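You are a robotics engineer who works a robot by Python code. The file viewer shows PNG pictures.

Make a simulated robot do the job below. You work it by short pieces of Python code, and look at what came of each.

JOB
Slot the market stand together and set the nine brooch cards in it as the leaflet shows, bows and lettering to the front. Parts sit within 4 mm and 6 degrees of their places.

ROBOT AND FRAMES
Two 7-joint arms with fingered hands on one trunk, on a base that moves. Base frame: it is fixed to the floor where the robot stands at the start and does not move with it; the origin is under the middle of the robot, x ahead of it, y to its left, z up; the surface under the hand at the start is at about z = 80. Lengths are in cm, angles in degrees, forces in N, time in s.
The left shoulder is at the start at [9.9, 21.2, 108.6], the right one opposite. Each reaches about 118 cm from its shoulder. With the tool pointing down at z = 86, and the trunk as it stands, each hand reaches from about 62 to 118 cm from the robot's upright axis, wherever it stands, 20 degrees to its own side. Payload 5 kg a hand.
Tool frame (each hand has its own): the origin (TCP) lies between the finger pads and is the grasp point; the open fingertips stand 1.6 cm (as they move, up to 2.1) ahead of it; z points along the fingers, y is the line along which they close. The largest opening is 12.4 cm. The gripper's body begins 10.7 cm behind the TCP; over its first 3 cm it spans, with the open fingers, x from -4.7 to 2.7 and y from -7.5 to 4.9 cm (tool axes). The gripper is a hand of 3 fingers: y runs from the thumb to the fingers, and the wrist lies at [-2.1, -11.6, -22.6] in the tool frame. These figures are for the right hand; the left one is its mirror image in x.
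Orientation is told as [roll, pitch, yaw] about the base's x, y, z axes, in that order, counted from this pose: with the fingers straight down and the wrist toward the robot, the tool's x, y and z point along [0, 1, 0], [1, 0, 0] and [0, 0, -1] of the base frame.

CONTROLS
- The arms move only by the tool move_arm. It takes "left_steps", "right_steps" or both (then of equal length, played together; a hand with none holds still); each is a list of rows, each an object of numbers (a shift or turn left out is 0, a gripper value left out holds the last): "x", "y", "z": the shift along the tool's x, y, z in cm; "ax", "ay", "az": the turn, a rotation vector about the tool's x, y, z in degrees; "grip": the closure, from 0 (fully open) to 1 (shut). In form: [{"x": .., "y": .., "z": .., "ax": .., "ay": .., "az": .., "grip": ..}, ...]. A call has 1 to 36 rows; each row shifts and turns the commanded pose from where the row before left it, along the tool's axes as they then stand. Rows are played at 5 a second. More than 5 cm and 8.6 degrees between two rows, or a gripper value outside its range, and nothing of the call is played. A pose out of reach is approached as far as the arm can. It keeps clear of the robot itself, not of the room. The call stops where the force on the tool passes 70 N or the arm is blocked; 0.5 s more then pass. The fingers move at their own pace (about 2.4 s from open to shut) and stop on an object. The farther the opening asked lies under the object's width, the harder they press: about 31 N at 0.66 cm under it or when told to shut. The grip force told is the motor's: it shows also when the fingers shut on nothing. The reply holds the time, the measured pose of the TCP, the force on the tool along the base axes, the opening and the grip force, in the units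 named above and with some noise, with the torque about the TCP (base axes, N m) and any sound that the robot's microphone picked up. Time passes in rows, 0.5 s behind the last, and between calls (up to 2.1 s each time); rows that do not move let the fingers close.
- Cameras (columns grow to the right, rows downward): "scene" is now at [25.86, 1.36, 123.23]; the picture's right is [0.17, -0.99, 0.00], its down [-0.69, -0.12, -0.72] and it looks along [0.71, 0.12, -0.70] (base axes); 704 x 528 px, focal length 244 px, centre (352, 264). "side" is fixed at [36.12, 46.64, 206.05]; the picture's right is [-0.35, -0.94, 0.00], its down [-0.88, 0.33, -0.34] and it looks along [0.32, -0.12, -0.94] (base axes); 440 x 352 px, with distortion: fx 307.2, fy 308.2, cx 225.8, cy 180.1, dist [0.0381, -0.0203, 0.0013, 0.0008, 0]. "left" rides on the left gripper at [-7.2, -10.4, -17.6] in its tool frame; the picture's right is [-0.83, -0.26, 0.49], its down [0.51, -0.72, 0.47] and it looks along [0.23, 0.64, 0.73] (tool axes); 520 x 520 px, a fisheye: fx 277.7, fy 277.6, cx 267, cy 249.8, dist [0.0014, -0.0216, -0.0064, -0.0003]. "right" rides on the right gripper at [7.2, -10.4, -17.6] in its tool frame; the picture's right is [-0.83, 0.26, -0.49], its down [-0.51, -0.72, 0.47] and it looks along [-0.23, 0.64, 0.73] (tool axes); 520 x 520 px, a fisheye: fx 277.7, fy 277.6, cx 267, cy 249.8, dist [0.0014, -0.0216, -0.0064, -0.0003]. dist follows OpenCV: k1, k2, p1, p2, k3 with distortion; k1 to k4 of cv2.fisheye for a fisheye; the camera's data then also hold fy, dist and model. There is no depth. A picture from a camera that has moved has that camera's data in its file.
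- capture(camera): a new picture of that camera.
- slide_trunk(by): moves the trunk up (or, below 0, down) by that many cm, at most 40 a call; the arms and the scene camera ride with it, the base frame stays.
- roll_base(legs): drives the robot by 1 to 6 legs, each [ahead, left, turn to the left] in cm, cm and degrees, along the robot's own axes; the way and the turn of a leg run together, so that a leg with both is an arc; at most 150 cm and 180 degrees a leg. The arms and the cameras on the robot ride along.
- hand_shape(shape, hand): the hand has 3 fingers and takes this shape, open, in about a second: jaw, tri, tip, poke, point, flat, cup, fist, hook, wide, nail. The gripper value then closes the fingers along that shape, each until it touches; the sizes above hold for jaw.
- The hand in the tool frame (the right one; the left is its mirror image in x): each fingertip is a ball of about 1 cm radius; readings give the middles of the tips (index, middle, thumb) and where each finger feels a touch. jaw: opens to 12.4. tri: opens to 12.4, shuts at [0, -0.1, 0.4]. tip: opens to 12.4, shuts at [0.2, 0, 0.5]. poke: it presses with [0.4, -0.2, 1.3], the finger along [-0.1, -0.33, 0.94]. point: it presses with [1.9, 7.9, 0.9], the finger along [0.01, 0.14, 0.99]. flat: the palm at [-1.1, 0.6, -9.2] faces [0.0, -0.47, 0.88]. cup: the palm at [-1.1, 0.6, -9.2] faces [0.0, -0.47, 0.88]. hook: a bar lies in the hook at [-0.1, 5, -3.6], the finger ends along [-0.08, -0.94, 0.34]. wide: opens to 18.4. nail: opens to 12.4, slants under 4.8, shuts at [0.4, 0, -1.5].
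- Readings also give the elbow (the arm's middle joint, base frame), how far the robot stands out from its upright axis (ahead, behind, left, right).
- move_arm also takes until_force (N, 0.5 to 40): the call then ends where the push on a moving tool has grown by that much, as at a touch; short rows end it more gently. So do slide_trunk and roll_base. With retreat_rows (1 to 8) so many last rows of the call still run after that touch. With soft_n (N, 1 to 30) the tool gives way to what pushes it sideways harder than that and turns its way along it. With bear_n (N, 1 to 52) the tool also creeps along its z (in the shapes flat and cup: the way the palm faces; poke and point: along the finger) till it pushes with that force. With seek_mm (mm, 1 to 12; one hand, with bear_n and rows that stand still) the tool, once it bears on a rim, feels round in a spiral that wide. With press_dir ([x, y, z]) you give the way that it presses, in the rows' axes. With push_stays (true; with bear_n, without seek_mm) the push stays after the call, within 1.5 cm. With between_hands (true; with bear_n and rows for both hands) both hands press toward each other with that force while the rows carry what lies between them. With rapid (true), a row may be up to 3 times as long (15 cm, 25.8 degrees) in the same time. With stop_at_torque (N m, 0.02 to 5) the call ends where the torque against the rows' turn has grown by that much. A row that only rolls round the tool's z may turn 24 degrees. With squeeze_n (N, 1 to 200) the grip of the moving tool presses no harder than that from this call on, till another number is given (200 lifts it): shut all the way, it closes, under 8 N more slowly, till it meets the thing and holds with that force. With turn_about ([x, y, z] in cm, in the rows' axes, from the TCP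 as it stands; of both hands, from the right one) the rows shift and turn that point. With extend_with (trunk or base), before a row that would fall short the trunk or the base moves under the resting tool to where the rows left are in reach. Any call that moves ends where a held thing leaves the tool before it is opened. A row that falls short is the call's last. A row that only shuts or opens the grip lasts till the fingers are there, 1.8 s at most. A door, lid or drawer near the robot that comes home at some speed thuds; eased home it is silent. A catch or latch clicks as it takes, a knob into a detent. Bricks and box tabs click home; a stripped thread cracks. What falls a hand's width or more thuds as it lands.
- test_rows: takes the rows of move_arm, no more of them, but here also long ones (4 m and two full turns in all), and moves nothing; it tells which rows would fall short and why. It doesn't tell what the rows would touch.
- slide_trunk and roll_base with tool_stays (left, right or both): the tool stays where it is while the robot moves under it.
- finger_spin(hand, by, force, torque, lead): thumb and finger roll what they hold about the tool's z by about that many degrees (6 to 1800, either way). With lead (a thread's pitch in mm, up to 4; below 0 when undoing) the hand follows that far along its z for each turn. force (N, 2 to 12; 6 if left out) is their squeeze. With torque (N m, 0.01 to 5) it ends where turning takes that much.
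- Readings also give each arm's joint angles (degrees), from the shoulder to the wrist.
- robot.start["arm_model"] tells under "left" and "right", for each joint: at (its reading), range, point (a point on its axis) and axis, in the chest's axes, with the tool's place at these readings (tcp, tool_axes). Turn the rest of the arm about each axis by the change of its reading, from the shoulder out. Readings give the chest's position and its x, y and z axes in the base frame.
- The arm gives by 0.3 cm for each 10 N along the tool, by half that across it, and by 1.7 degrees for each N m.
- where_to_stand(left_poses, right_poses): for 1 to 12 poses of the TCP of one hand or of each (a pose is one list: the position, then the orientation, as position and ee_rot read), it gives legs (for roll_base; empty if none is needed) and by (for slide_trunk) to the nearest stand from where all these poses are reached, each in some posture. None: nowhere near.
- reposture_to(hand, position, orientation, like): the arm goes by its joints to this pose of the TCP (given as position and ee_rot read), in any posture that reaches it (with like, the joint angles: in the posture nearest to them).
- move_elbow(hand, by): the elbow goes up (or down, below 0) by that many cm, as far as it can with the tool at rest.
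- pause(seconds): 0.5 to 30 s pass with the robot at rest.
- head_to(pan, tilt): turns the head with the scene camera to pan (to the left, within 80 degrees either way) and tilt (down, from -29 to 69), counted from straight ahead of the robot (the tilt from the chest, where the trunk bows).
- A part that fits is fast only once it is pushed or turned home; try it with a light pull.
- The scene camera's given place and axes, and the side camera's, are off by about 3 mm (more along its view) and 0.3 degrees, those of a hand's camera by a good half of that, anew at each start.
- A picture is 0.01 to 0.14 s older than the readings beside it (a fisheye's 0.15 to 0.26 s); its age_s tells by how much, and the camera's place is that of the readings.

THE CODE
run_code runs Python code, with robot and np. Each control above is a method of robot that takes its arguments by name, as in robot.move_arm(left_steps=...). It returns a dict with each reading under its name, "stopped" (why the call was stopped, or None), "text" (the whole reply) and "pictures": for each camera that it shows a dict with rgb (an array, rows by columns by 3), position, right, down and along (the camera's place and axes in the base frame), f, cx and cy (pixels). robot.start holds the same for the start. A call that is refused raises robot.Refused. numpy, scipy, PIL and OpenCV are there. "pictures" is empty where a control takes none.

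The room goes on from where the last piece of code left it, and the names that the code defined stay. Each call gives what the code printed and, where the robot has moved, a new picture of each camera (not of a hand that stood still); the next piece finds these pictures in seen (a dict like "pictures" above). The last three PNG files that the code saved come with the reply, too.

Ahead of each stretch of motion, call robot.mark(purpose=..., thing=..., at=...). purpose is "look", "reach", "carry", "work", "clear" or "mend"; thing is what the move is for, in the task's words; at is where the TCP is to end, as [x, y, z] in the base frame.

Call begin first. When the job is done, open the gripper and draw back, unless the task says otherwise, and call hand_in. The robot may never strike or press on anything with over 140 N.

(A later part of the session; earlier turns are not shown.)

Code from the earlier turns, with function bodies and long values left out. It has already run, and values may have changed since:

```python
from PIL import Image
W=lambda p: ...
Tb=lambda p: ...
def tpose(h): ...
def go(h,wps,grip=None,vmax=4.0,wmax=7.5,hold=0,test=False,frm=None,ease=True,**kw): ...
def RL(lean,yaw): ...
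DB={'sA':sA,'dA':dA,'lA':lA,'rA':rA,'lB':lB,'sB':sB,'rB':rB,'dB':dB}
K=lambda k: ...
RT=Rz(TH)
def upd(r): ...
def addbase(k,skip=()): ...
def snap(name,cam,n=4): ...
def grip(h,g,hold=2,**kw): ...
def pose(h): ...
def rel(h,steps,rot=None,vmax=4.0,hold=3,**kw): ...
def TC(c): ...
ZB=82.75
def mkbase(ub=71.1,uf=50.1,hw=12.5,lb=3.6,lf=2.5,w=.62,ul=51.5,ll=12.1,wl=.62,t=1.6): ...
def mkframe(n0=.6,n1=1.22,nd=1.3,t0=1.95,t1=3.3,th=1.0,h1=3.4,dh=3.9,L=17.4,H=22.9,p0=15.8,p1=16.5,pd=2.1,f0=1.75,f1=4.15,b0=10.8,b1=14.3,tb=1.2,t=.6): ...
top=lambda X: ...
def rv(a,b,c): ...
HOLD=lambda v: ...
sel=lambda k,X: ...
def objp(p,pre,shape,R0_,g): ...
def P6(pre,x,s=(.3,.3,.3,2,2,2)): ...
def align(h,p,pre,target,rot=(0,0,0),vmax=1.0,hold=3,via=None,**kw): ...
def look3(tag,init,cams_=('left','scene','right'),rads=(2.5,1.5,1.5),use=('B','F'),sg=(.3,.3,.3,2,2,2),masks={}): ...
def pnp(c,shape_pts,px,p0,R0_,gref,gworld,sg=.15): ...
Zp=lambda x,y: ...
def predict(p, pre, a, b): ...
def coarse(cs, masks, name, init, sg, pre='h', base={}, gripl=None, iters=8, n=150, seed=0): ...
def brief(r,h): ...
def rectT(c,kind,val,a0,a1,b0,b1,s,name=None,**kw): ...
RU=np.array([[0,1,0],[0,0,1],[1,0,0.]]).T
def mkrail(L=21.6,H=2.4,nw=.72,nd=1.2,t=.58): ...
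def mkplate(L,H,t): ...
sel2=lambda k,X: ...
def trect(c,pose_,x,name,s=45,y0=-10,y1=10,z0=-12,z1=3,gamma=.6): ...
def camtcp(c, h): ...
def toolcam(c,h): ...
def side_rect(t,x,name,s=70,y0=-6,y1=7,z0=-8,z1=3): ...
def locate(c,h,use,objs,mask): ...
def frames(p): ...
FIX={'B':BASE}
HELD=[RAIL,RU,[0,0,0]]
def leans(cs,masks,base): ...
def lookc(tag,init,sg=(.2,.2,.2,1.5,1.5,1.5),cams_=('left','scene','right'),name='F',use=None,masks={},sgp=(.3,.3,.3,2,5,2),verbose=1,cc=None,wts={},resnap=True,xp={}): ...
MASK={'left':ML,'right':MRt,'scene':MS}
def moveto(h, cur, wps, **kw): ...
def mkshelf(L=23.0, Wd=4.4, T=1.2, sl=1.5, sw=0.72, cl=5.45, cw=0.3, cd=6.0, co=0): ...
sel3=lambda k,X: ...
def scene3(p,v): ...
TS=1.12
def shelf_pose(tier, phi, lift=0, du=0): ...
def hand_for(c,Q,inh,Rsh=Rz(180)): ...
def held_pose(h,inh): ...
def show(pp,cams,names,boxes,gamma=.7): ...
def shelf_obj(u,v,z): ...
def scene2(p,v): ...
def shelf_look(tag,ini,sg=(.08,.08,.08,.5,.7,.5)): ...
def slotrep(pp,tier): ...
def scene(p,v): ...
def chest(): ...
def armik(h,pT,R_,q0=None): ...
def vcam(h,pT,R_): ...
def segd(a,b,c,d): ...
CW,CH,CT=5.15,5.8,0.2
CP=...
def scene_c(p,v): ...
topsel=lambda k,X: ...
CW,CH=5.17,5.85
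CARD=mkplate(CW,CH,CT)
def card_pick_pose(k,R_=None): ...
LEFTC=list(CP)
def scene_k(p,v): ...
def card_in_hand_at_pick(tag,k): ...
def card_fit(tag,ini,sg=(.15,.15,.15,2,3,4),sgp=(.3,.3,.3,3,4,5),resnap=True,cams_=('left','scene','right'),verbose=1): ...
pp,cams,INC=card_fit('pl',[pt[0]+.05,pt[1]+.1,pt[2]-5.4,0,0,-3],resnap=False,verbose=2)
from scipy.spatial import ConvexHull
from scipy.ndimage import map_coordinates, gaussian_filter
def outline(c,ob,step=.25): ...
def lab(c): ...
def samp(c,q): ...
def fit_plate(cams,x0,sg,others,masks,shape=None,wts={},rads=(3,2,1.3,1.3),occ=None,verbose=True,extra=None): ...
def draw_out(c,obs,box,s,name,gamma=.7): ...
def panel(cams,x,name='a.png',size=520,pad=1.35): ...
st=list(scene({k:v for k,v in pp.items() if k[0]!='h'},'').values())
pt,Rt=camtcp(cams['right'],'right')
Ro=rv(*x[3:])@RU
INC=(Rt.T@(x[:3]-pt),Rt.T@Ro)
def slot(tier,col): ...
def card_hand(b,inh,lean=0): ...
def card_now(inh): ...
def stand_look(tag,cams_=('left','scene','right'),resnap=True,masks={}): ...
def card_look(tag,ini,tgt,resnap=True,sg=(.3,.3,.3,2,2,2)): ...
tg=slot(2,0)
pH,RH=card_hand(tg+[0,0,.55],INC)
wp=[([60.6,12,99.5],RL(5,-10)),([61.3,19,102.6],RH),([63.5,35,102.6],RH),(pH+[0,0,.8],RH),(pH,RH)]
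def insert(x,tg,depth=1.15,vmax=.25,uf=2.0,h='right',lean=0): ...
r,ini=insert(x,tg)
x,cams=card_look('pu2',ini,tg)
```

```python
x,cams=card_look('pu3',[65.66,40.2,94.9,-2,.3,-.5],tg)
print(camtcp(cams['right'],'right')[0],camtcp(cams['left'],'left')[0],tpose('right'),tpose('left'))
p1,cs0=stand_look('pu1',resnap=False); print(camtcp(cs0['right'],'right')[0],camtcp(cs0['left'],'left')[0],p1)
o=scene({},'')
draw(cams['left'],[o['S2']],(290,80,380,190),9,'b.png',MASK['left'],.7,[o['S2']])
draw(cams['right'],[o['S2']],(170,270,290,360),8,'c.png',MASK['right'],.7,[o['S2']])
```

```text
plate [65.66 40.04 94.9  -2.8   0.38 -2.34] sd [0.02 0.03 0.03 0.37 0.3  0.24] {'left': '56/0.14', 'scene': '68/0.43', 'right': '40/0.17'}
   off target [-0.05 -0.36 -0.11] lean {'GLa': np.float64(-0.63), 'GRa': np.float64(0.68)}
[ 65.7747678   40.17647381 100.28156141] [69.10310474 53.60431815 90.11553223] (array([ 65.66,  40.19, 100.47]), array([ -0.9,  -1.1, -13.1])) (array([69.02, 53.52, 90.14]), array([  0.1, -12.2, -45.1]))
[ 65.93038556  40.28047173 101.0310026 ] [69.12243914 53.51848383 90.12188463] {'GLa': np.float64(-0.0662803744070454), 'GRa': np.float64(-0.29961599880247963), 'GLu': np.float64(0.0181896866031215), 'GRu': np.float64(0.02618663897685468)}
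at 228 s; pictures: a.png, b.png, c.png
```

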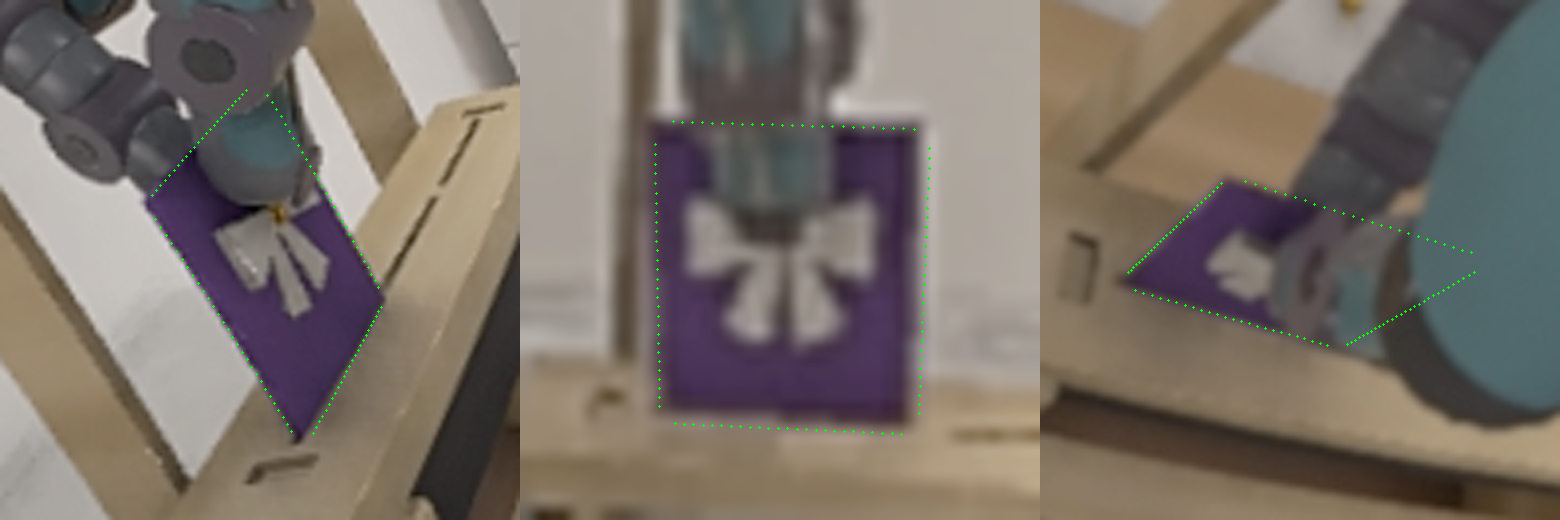

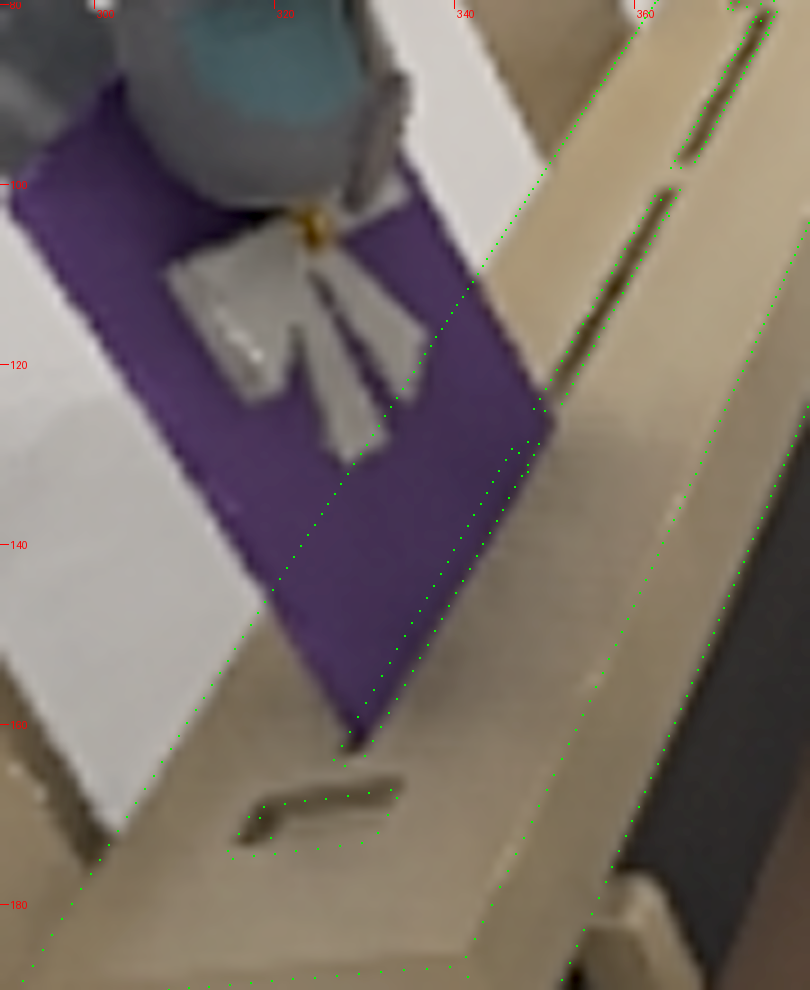

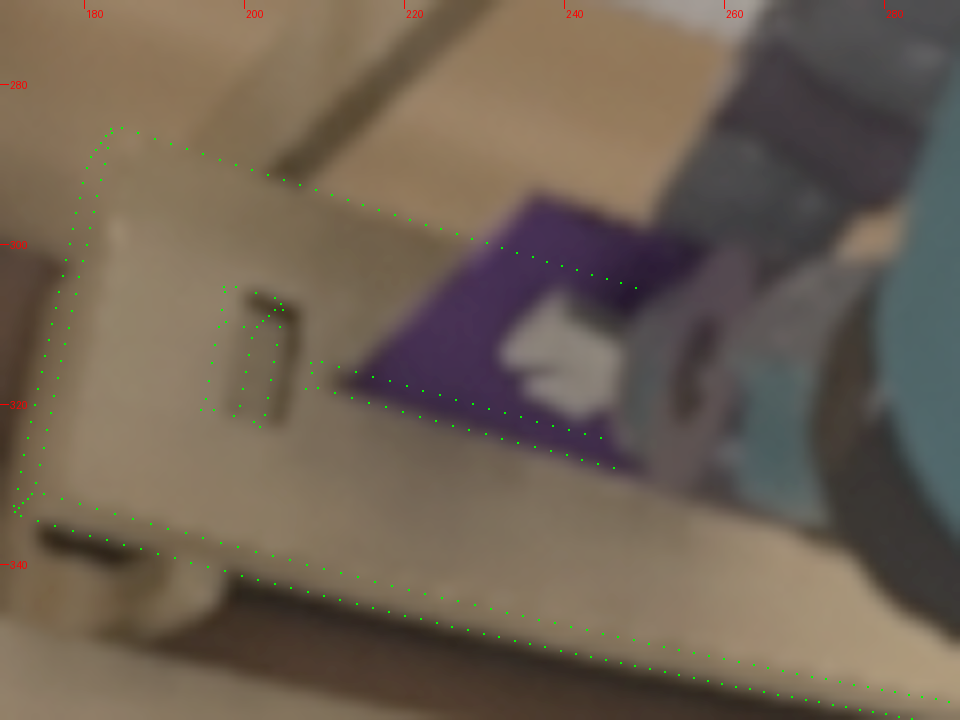

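```python
def scene(p,v):
    sw=p.get('sw',0); q={**p,'GLa':p.get('GLa',0)+sw,'GRa':p.get('GRa',0)+sw}
    o={**FIX,**frames(q)}
    for k in FIX:
        if k=='B': continue
        s,c,R_=FIX[k]; zc=SWZ.get(k,c[2])
        d=np.array([p.get(k+'_'+a,0) for a in 'uvz'])+[0,-(zc-(ZB-.7))*np.sin(np.radians(sw)),0]
        o[k]=(s,c+d,rv(*[p.get(k+'_'+a,0) for a in 'abc'])@R_ if (k+'_c' in p or k+'_a' in p or k+'_b' in p) else R_)
    if 'hu' in p: o['F']=objp(p,'h',*HELD)
    return o
SWZ={'RA0':84.8,'RA1':88.8,'RA2':92.8}
SW=0
def stand_look(tag,cams_=('left','scene','right'),resnap=True,masks={},sw0=None,xp={},occ=[]):
    global SW
    views={}
    for cm in cams_:
        c=snap(cm[0]+tag,cm) if resnap else DB[cm[0]+tag]
        views[cm]=dict(c=TC(c),mask=masks.get(cm,MASK[cm]),use=[k for k in FIX if k[:2]!='RA']+['GL','GR'],sel=sel2,rs=.7 if cm=='scene' else 1,w=.5 if cm=='scene' else 1)
    sc=lambda p,v:{**scene(p,v),**{'occ%d'%i:o for i,o in enumerate(occ)}}
    par={'sw':(SW if sw0 is None else sw0,1.5),'GLa':(0,.15),'GRa':(0,.15),'GLu':(.03,.02),'GRu':(.04,.02)}
    for t in range(3): par.update({'S%d_v'%t:(0,.03),'S%d_u'%t:(0,.02)})
    p1,cs=solve(views,{**par,**xp},sc,rads=(4,3,2,1.5),verbose=False)
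    SW=p1['sw']; return p1,cs
def slot(tier,col,p={}):
    s,c,R_=scene(p,'')['S%d'%tier]; return c+np.array([0,6.0*(1-col),TS/2])
def card_look(tag,ini,tc,resnap=True,sg=(.3,.3,.3,2,2,2),sw0=None):
    p1,cs=stand_look(tag,resnap=resnap,sw0=sw0,occ=[(CARD,np.array(ini[:3]),rv(*ini[3:])@RU)]); st=list(scene(p1,'').values())
    x=fit_plate(cs,ini,sg,st,MASK,wts={'scene':.5}); tg=slot(*tc,p1)
    print('   off target',(x[:3]-tg).round(2),'slot',tg.round(2),{k:float(round(p1[k],2)) for k in p1 if k in('sw','GLa','GRa') or k[:2]=='S%d'%tc[0]},'tcp',camtcp(cs['right'],'right')[0].round(2)); panel(cs,x)
    return x,cs,tg,p1
x1,cams,tg,p1=card_look('pu1',[65.82,40.39,95.53,0,0,0],(2,0),resnap=False,sw0=0)
x,cams,tg,p1=card_look('pu3',[65.66,40.1,94.9,-2,.3,-.5],(2,0),resnap=False,sw0=1.0)
o=scene(p1,'')
draw(cams['left'],[o['S2']],(290,80,380,190),9,'b.png',MASK['left'],.7,[o['S2']])
draw(cams['right'],[o['S2']],(170,270,290,360),8,'c.png',MASK['right'],.7,[o['S2']])
```

```text
plate [65.81 40.41 95.53 -0.12  0.33  0.32] sd [0.03 0.04 0.02 0.36 0.27 0.24] {'left': '73/0.07', 'scene': '86/0.28', 'right': '41/0.18'}
   off target [ 0.1  -0.02  0.52] slot [65.72 40.42 95.01] {'sw': -0.15, 'GLa': 0.05, 'GRa': -0.1, 'S2_v': -0.0, 'S2_u': -0.0} tcp [ 65.93  40.29 101.03]
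plate [65.64 40.03 94.94 -2.82  0.14 -2.43] sd [0.02 0.03 0.03 0.33 0.26 0.24] {'left': '58/0.09', 'scene': '71/0.28', 'right': '39/0.08'}
   off target [-0.08 -0.13 -0.07] slot [65.72 40.16 95.01] {'sw': 1.02, 'GLa': 0.03, 'GRa': -0.08, 'S2_v': -0.01, 'S2_u': -0.0} tcp [ 65.72  40.22 100.4 ]
at 228 s; pictures: a.png, b.png, c.png
```

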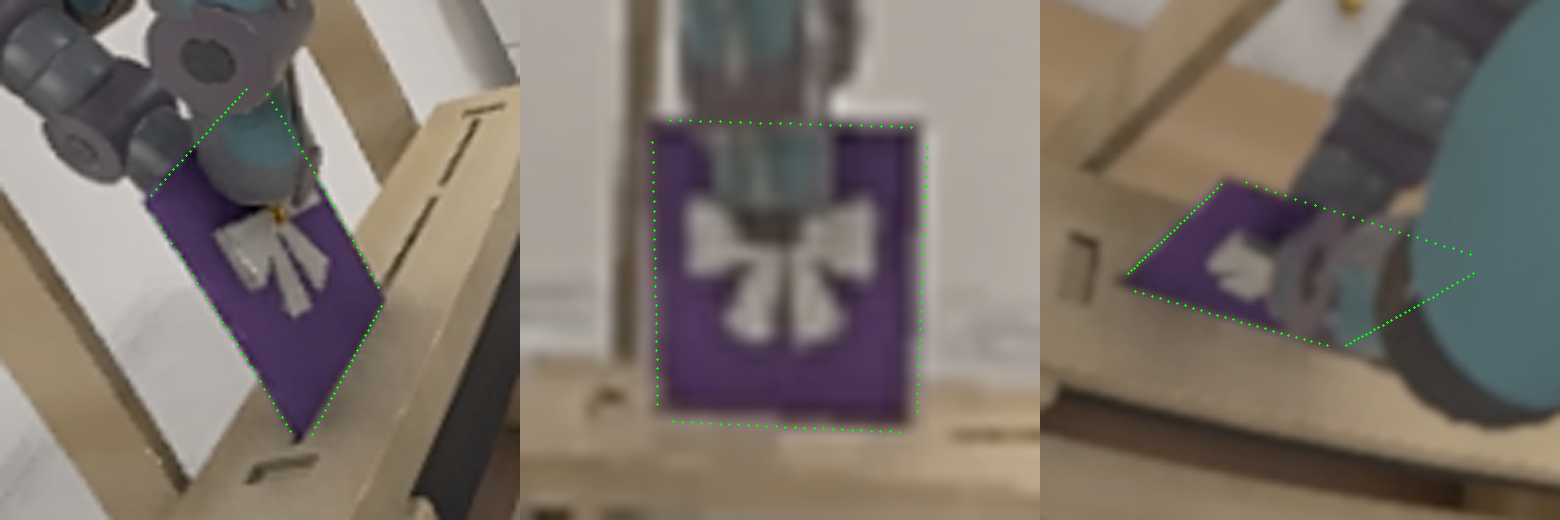

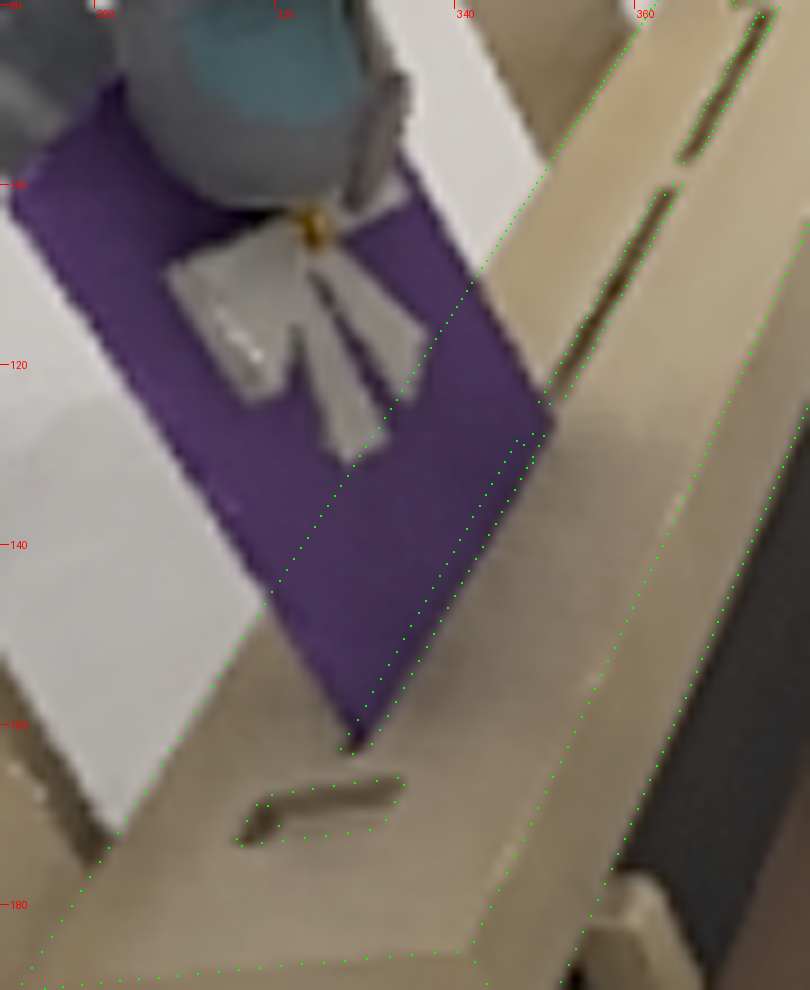

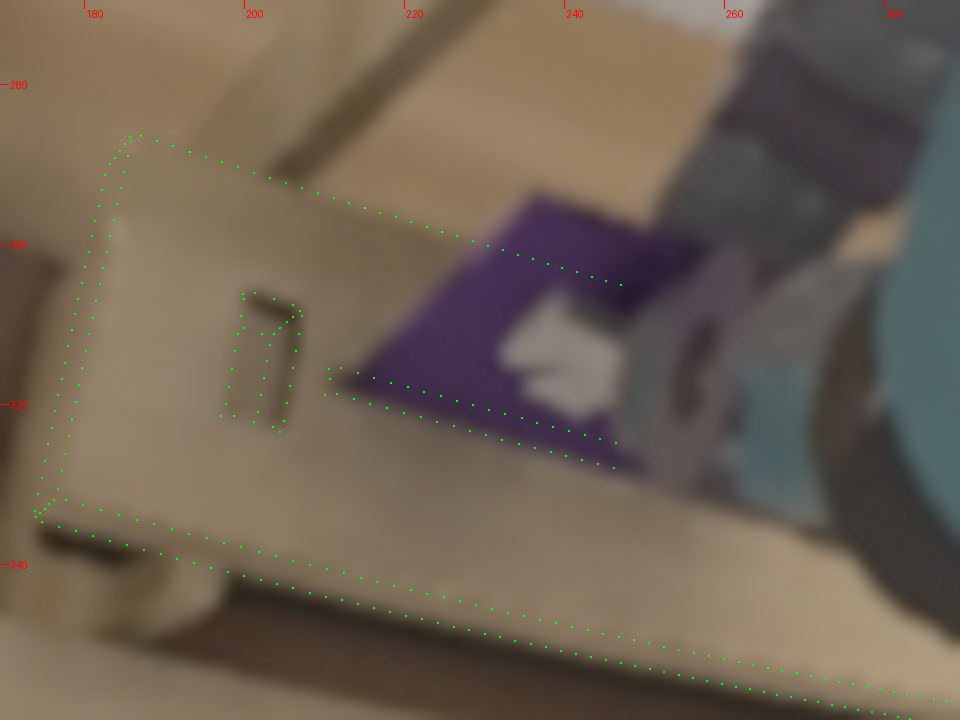

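```python
robot.mark(purpose='mend',thing='purple card',at=list(W([65.75,40.3,99.8])))
a=pose('right')
r=rel('right',[[0.04,0.12,0.5]],vmax=0.3,hold=3)
ini=np.array(predict(dict(zip(['h'+k for k in 'uvzabc'],x)),'h',a,pose('right'))); print(ini.round(2))
x,cams,tg,p1=card_look('pu4',ini,(2,0),sw0=0.5)
pt,Rt=camtcp(cams['right'],'right'); Ro=rv(*x[3:])@RU; INC2=(Rt.T@(x[:3]-pt),Rt.T@Ro); print(INC2[0].round(2),R2e(RU@INC2[1].T).round(1))
```

```text
t=229.6 right T [ 65.59  40.25 100.79] [ -0.9  -1.  -13.1] F [-0.1  0.2  0.6] Fm [0.13 0.19 0.11] gap 0.02 gf 10.0
    {'right_touch': [[0.24, -0.01, 0.45], None, [0.21, -0.3, 0.4]]}
[65.58 40.09 95.26 -2.85  0.15 -2.43]
plate [65.68 40.23 95.   -2.5  -0.9  -2.32] sd [0.02 0.03 0.03 0.51 0.48 0.22] {'left': '67/0.08', 'scene': '57/0.45', 'right': '39/0.17'}
   off target [-0.04 -0.19 -0.  ] slot [65.72 40.42 95.01] {'sw': -0.13, 'GLa': 0.05, 'GRa': -0.12, 'S2_v': -0.0, 'S2_u': 0.0} tcp [ 65.68  40.34 100.81]
[-0.   -0.09  5.81] [  1.2   0.3 -10.8]
at 230 s; pictures: scene, right, side, a.png
```

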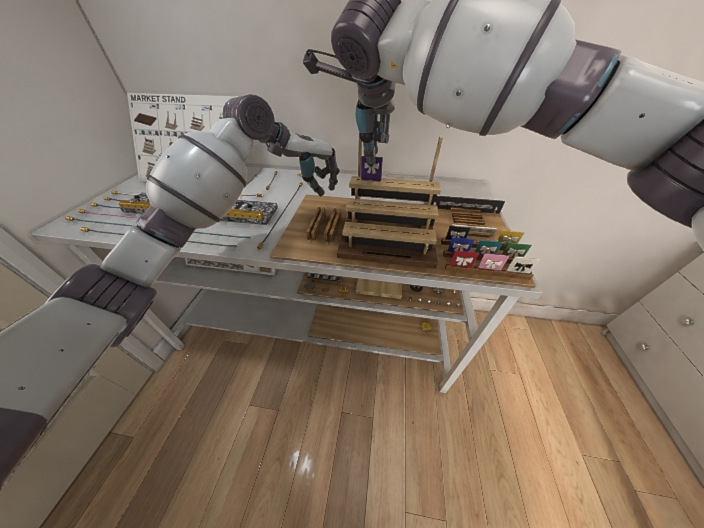

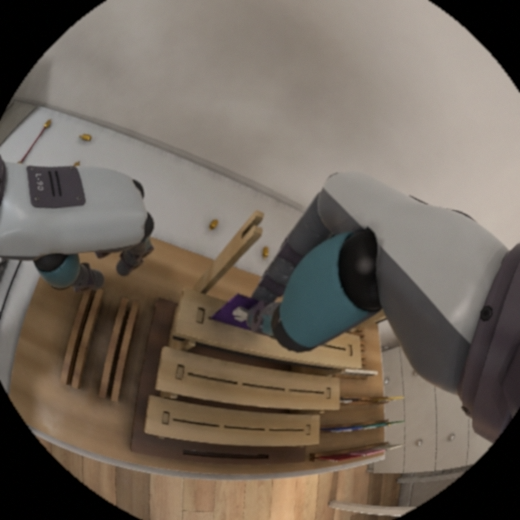

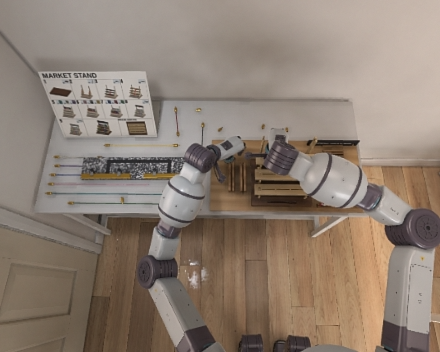

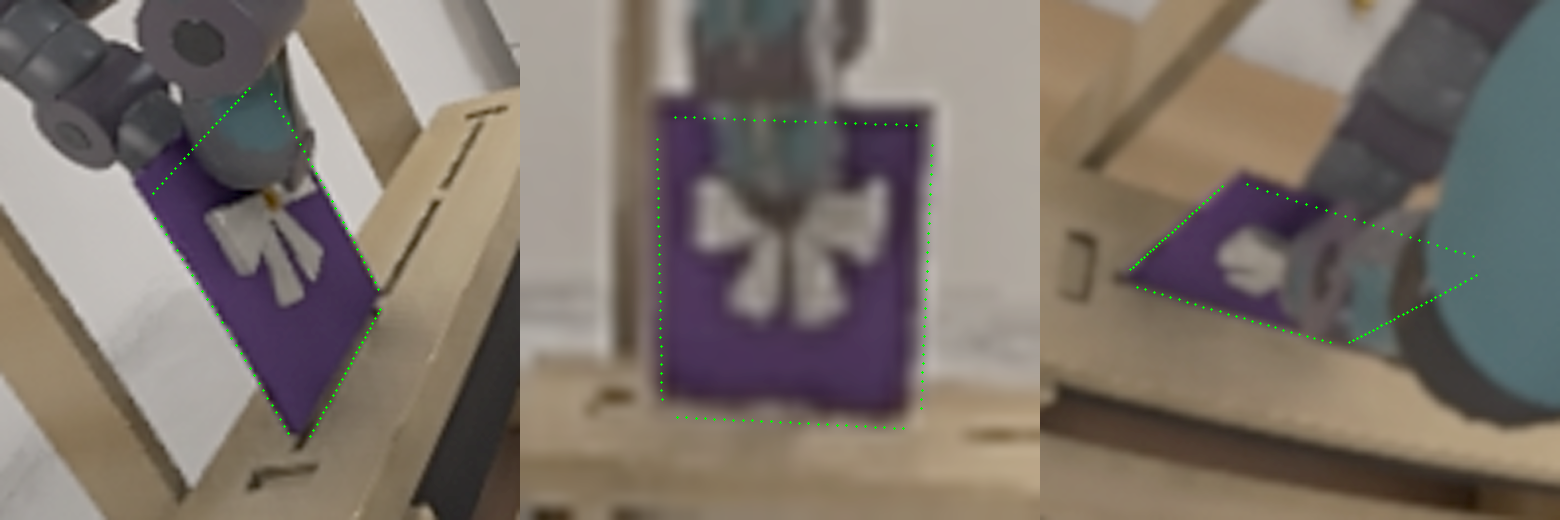

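```python
def cedges(c,X,D,cen,rad,cin=None):
    if '_g' not in c: edges(c,X[:1],D[:1])
    uv=proj(c,X); t=proj(c,X+0.05*D)-uv; L=np.linalg.norm(t,axis=1); t/=L[:,None]+1e-9; n=np.c_[-t[:,1],t[:,0]]
    n*=np.sign(((uv-cen)*n).sum(1))[:,None]
    s=np.arange(-rad-2,rad+2.01,.125); pr=0
    for w in(-.8,0,.8):
        q=uv[:,None]+n[:,None]*s[None,:,None]+w*t[:,None]
        pr=pr+np.stack([map_coordinates(g,[q[...,1],q[...,0]],order=3,prefilter=False) for g in c['_g']],-1)/3
    if cin is None: cin=np.median(pr[:,np.argmin(np.abs(s+min(rad+1.5,3)))],0)
    g=np.linalg.norm(pr[:,20:-12]-pr[:,12:-20],axis=-1)/np.sqrt(3); ss=s[16:-16]
    def dist(P):
        a=(P@cin)/(cin@cin); return np.hypot(np.linalg.norm(P-a[...,None]*cin,axis=-1)/(6+.03*np.linalg.norm(cin)),np.log(np.maximum(a,.05))/.3)
    di=dist(pr[:,:-32]); do=dist(pr[:,32:])
    pk=np.zeros_like(g,bool); pk[:,1:-1]=(g[:,1:-1]>=g[:,2:])&(g[:,1:-1]>g[:,:-2])
    sc=np.where(pk&(do>di),np.minimum(g,14)*np.exp(-.5*(ss/(rad*.9))**2)*np.exp(-.5*(di/1.3)**2),0); i=sc.argmax(1); r=np.arange(len(X))
    ok=(sc[r,i]>.6)&(g[r,i]>2)&(L>0.12)
    return uv+n*ss[i][:,None],n,ok,sc[r,i]*1.4,cin
def fit_plate(cams,x0,sg,others,masks,shape=None,wts={},rads=(4,3,2,1.3,1.3),occ=None,verbose=True,extra=None,nob=False):
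    shape=shape or HELD[0]; x0=np.array(x0,float); x=x0.copy(); sg=np.array(sg,float)
    mk=lambda x:(shape,x[:3],rv(*x[3:])@RU)
    for rad in rads:
        M=[]; ob=mk(x); V=wverts(ob)
        for k,c in cams.items():
            I,J,F,cen=outline(c,ob); X=V[I]*(1-F)+V[J]*F; D=V[J]-V[I]; D/=np.linalg.norm(D,axis=1)[:,None]
            s=vis(c,X,others+(occ or []),masks.get(k)); loc=(X-ob[1])@ob[2]
            s&=~((loc[:,1]>CH-.05)&(np.abs(loc[:,0]-PX)<1.2))
            if nob: s&=loc[:,1]>.05
            if s.sum()<3: continue
            P=ob[1]+np.array([[a,b,-CT/2] for a in np.linspace(-2,2,9) for b in(1.0,1.3,1.6)])@ob[2].T; vv=vis(c,P,others,masks.get(k))
            thin=abs((ob[1]-c['position'])@ob[2][:,2])/np.linalg.norm(ob[1]-c['position'])<.2
            if thin or vv.sum()<3:
                q,n,ok,g=edges(c,X[s],D[s],min(rad,2.5)*(.7 if k=='scene' else 1),2.5)
            else:
                q,n,ok,g,_=cedges(c,X[s],D[s],cen,rad*(.6 if k=='scene' else 1),np.median(samp(c,proj(c,P[vv])),0))
            s=np.where(s)[0][ok]
            M.append((k,c,I[s],J[s],F[s],q[ok],n[ok],np.clip(g[ok]/12,.2,1)*wts.get(k,1)))
        def f(x,split=False):
            V=wverts(mk(x)); res=[]; st={}
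            for k,c,I,J,F,q,n,w in M:
                e=((proj(c,V[I]*(1-F)+V[J]*F)-q)*n).sum(1); st[k]='%d/%.2f'%(len(e),np.median(np.abs(e)) if len(e) else 0); sc_=.35*max(1,rad/1.5); e=e/sc_
                res.append(w*np.sign(e)*np.sqrt(np.log1p(e*e))*.6)
            if split: return st
            return np.concatenate(res+[(x-x0)/sg]+([np.atleast_1d(extra(x))] if extra else []))
        s=least_squares(f,x,x_scale=sg,max_nfev=20); x=s.x
    sd=np.sqrt(np.diag(np.linalg.inv(s.jac.T@s.jac)))
    if verbose: print('plate',x.round(2),'sd',sd.round(2),f(x,True))
    return x
PX=0
def inhand(cs,x):
    pt,Rt=camtcp(cs['right'],'right'); return (Rt.T@(x[:3]-pt),Rt.T@rv(*x[3:])@RU)
def from_hand(cs,inh):
    pt,Rt=camtcp(cs['right'],'right'); return np.r_[pt+Rt@inh[0],np.degrees(Rot.from_matrix(Rt@inh[1]@RU.T).as_rotvec())]
def pinh(inh): return '%s %s'%(inh[0].round(2),R2e(RU@inh[1].T).round(1))
x1,c1,_,_=card_look('pu1',[65.82,40.39,95.53,0,0,0],(2,0),resnap=False,sw0=0); INC=inhand(c1,x1); print(pinh(INC))
print(from_hand(cams,INC).round(2))
for ini in (from_hand(cams,INC),[65.68,40.23,95.25,-2.5,0,-2.3]):
    x,cams,tg,p1=card_look('pu4',ini,(2,0),sw0=0,resnap=False); print(pinh(inhand(cams,x)))
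```

```text
plate [65.82 40.4  95.53 -0.16  0.31  0.34] sd [0.03 0.04 0.03 0.36 0.28 0.26] {'left': '61/0.07', 'scene': '76/0.29', 'right': '41/0.15'}
   off target [ 0.1  -0.02  0.52] slot [65.72 40.42 95.01] {'sw': -0.15, 'GLa': 0.05, 'GRa': -0.1, 'S2_v': -0.0, 'S2_u': -0.0} tcp [ 65.93  40.29 101.03]
[ 0.19 -0.24  5.5 ] [ -0.9  -1.4 -12.9]
[65.57 40.45 95.31 -0.12  0.26 -0.15]
plate [65.58 40.37 95.3  -0.67  0.72 -1.94] sd [0.02 0.03 0.03 0.39 0.28 0.27] {'left': '45/0.08', 'scene': '76/0.27', 'right': '42/0.17'}
   off target [-0.14 -0.05  0.29] slot [65.72 40.42 95.01] {'sw': -0.14, 'GLa': 0.05, 'GRa': -0.12, 'S2_v': -0.0, 'S2_u': -0.0} tcp [ 65.68  40.34 100.81]
[ 0.11 -0.22  5.51] [ -0.2  -1.7 -11.2]
plate [65.58 40.36 95.3  -0.8   0.67 -2.01] sd [0.02 0.03 0.03 0.39 0.29 0.27] {'left': '45/0.08', 'scene': '76/0.27', 'right': '42/0.16'}
   off target [-0.14 -0.06  0.29] slot [65.72 40.42 95.01] {'sw': -0.14, 'GLa': 0.05, 'GRa': -0.12, 'S2_v': -0.0, 'S2_u': 0.0} tcp [ 65.68  40.34 100.81]
[ 0.1  -0.21  5.51] [ -0.1  -1.6 -11.1]
at 230 s; pictures: a.png
```

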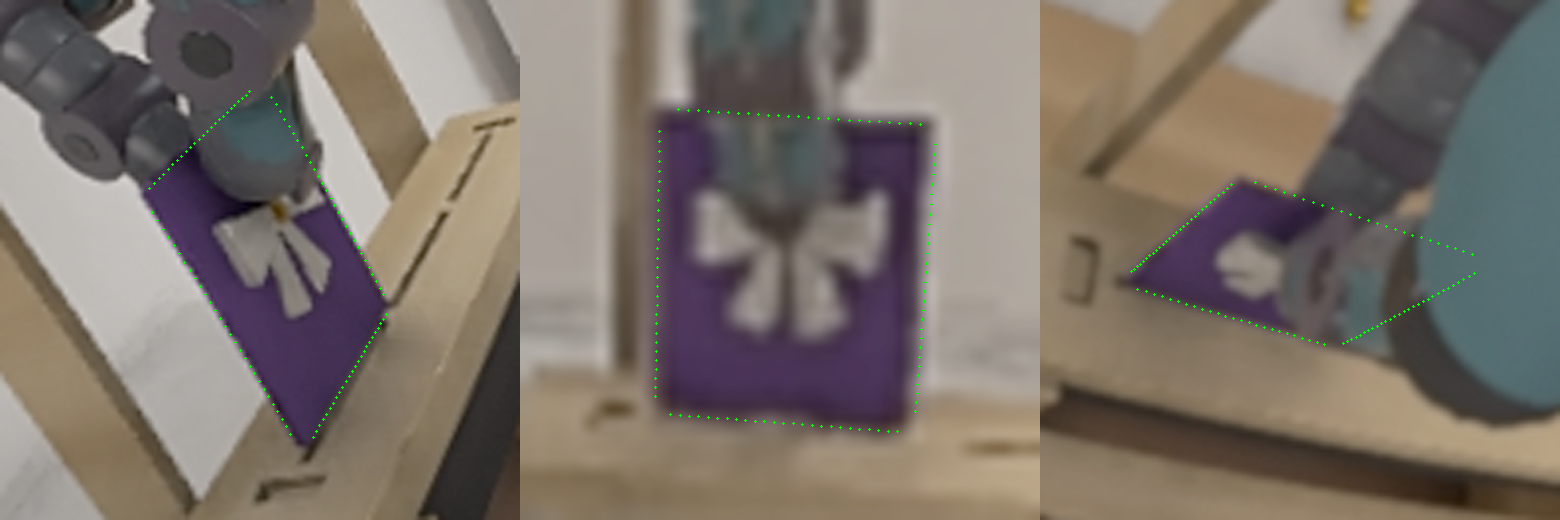

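```python
INC=inhand(cams,x)
def square(x,tg,up=.2,lean=0,h='right',vmax=.25,bias=(0,0,0)):
    ref=np.array(x[:3]); Q=rv(0,-lean,0)@rv(*x[3:]).T
    p0,Rr=pose(h); pt=Tb(p0); R1=RT@Q@RT.T@Rr; new=tg+[0,0,up]+Q@(pt-ref)+bias
    print('   step',(new-pt).round(2))
    return go(h,[(new,R1)],vmax=vmax,wmax=1.5,hold=2,frm=(p0,Rr),ease=False)
def card_look(tag,ini,tc,resnap=True,sg=(.3,.3,.3,2,2,2),sw0=0,nob=False):
    global INC
    i0=card_now(INC) if ini is None else ini
    p1,cs=stand_look(tag,resnap=resnap,sw0=sw0,occ=[(CARD,np.array(i0[:3]),rv(*i0[3:])@RU)]+list(PLACED.values())); st=list(scene(p1,'').values())+list(PLACED.values())
    if ini is None: ini=from_hand(cs,INC)
    x=fit_plate(cs,ini,sg,st,MASK,wts={'scene':.5},nob=nob); tg=slot(*tc,p1); INC=inhand(cs,x)
    print('   off target',(x[:3]-tg).round(2),'slot',tg.round(2),'sway',round(p1['sw'],2),'tcp',camtcp(cs['right'],'right')[0].round(2),'in hand',pinh(INC)); panel(cs,x)
    return x,cs,tg,p1
PLACED={}
robot.mark(purpose='carry',thing='purple card',at=list(W([65.8,40.35,99.7])))
r=square(x,tg,up=.2)
x,cams,tg,p1=card_look('pu5',None,(2,0))
```

```text
step [ 0.08 -0.02 -0.1 ]
t=230.5 right T [ 65.78  40.29 100.72] [  0.1  -1.8 -11.4] F [-0.9 -0.1 -0.6] Fm [-0.36 -0.   -0.39] gap 0.02 gf 10.0
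    {'right_touch': [[0.19, -0.07, 0.42], None, [0.23, -0.3, 0.45]]}
plate [ 6.577e+01  4.047e+01  9.518e+01  2.100e-01  4.000e-02 -3.200e-01] sd [0.02 0.03 0.02 0.34 0.29 0.27] {'left': '59/0.08', 'scene': '75/0.16', 'right': '34/0.20'}
   off target [0.05 0.08 0.18] slot [65.72 40.39 95.01] sway -0.04 tcp [ 65.84  40.33 100.67] in hand [ 0.12 -0.27  5.48] [ -0.2  -1.9 -11. ]
at 231 s; pictures: scene, side, a.png
```

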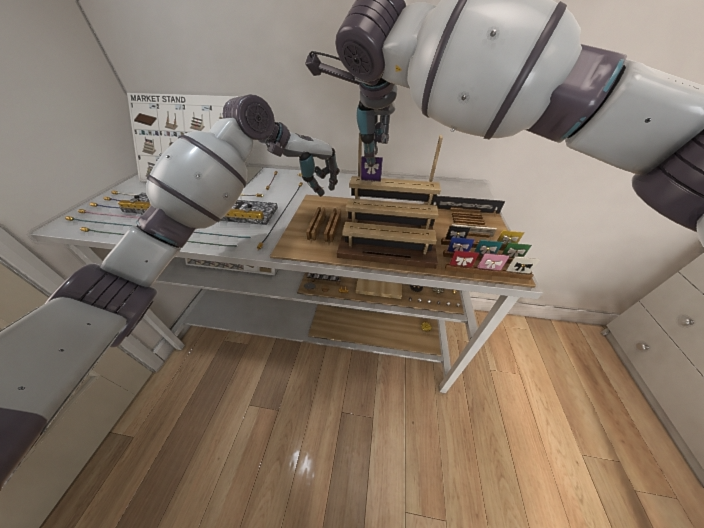

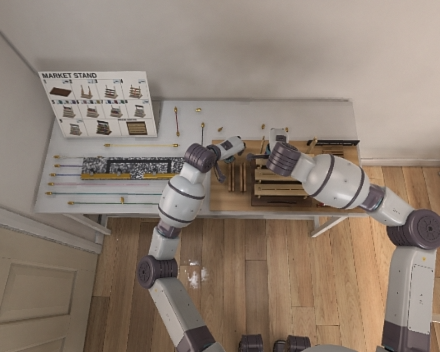

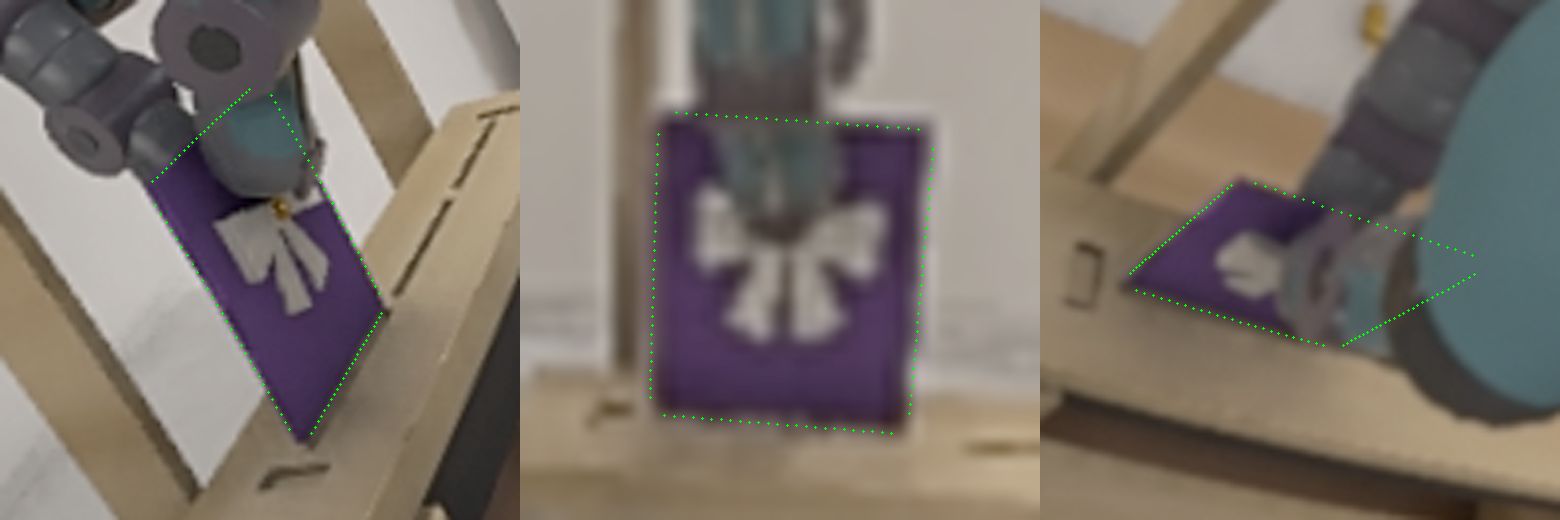

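```python
r=rel('right',[[-0.02,-0.04,-0.18],[-0.02,-0.04,-1.35]],vmax=0.2,hold=2,until_force=1.6,ease=False)
x,cams,tg,p1=card_look('pu6',None,(2,0))
```

```text
t=232.5 right T [65.75 40.26 99.52] [  0.1  -1.8 -11.4] F [-0.6  1.5  0.7] Fm [-0.48 -0.41  0.71] gap 0.02 gf 10.3
    {'right_touch': [[0.23, -0.03, 0.48], None, [0.22, -0.34, 0.37]]}
plate [65.77 40.42 94.06 -0.23 -0.79 -0.28] sd [0.05 0.06 0.05 0.75 0.7  0.36] {'left': '34/0.08', 'scene': '49/0.16', 'right': '25/0.18'}
   off target [ 0.05  0.01 -0.95] slot [65.72 40.41 95.01] sway -0.1 tcp [65.76 40.3  99.46] in hand [ 0.12 -0.19  5.4 ] [  0.   -1.  -11.1]
at 233 s; pictures: scene, right, side, a.png
```

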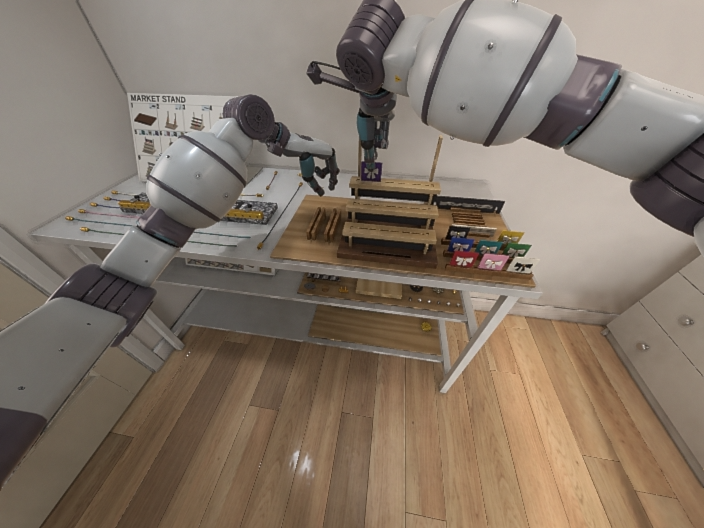

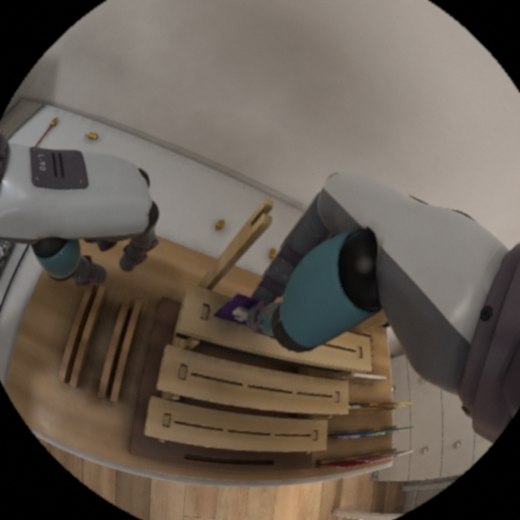

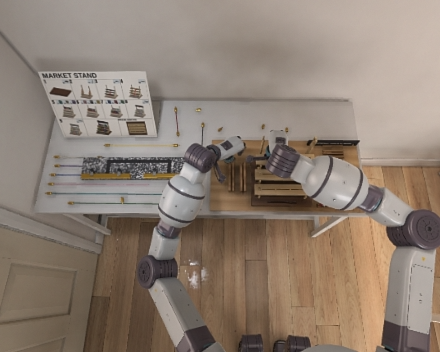

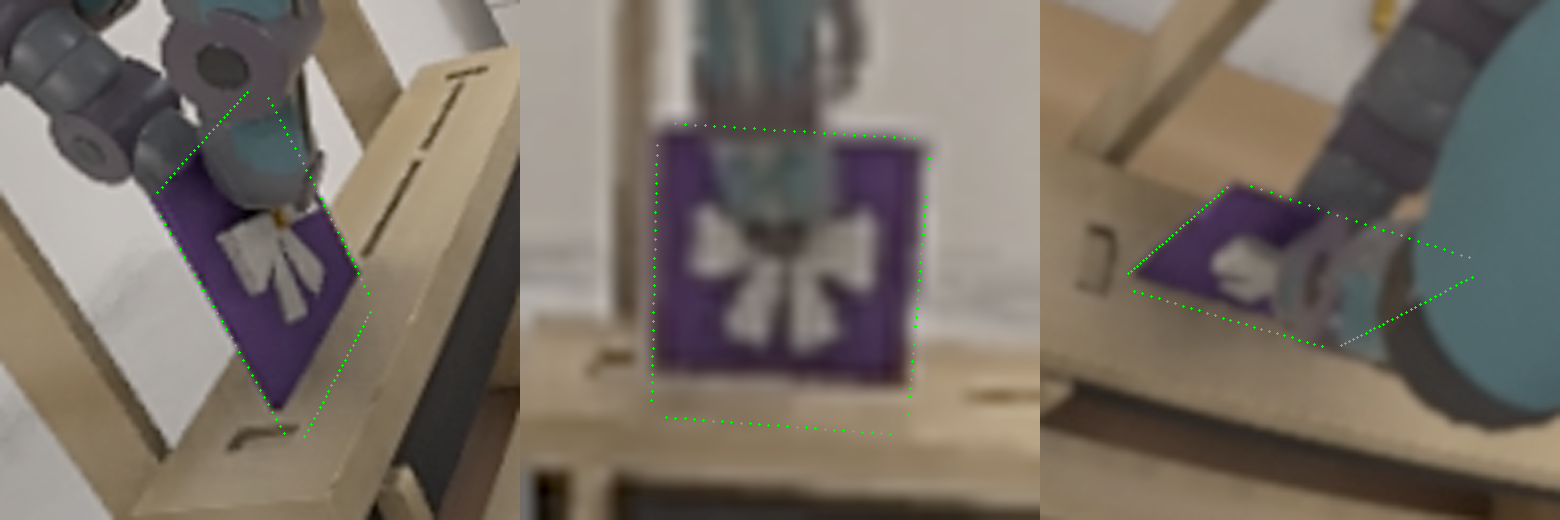

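```python
RC=RT@e2R([-0.5,-1.5,-12]); PIN=np.array([0.15,-0.10,0.42])
def card_pick_pose(k,dv=0):
    u,v=CP[k]; return np.array([u+0.08,v-0.04+dv,86.17])-RT.T@RC@PIN,RC
def release(k,back=0.0,g=0.9):
    p=Tb(pose('right')[0])
    robot.mark(purpose='clear',thing=k+' card',at=list(W(p+[-back,0,2.6])))
    r=upd(robot.move_arm(right_steps=[{'grip':g},{'x':0.}])); print('   open',r['right_finger_gap'],r.get('right_touch'))
    r=rel('right',[[-back*.4,0,1.6],[-back,0,2.8]],vmax=1.5,hold=0,ease=False); return r
def reach_card(k,via,dv=0):
    pP,_=card_pick_pose(k,dv)
    robot.mark(purpose='reach',thing=k+' card',at=list(W(pP)))
    r=go('right',[(v,RC) for v in via]+[(pP+[0,0,3.5],RC),(pP,RC)],grip=0.87,vmax=4,hold=2)
    print('   tips',r['right_fingertips'],r.get('right_touch'))
    snap('rpk','right'); snap('lpk','left'); snap('spk','scene')
    return card_in_hand_at_pick('pk',k)
r=release('purple')
o,cs=reach_card('white',[[61,36,103],[55,18,100]])
draw(cs['r'],[o[k] for k in LEFTC],(90,180,370,400),4,'r.png',MASK['right'],.7,list(o.values()))
zoom(DB['lpk'],(250,40,450,240),4,'b.png',gamma=.7)
```

```text
open 1.39 None
t=234.9 right T [ 65.65  40.28 102.16] [  0.1  -1.8 -11.4] F [-1.5 -0.2  0.2] gap 1.33 gf 0.0
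t=238.1 right T [51.01  2.87 86.75] [ -0.5  -1.6 -11.8] F [ 0.8 -0.9  0.6] Fm [ 0.16 -0.15  0.45] gap 1.58 gf 0.0
   tips [[0.33, 1.78, 0.5], [-1.38, -0.46, -5.67], [0.01, -1.87, 0.37]] None
tcp by camera [50.93  2.86 86.9 ] [ -0.8  -1.6 -11.8]  pinch point [50.64  3.35 86.07]  in tool [ 0.42 -0.41  0.81] {'u': np.float64(-0.0), 'v': np.float64(-0.04), 'b': np.float64(-0.7)}
at 238 s; pictures: scene, right, side, r.png, b.png
```

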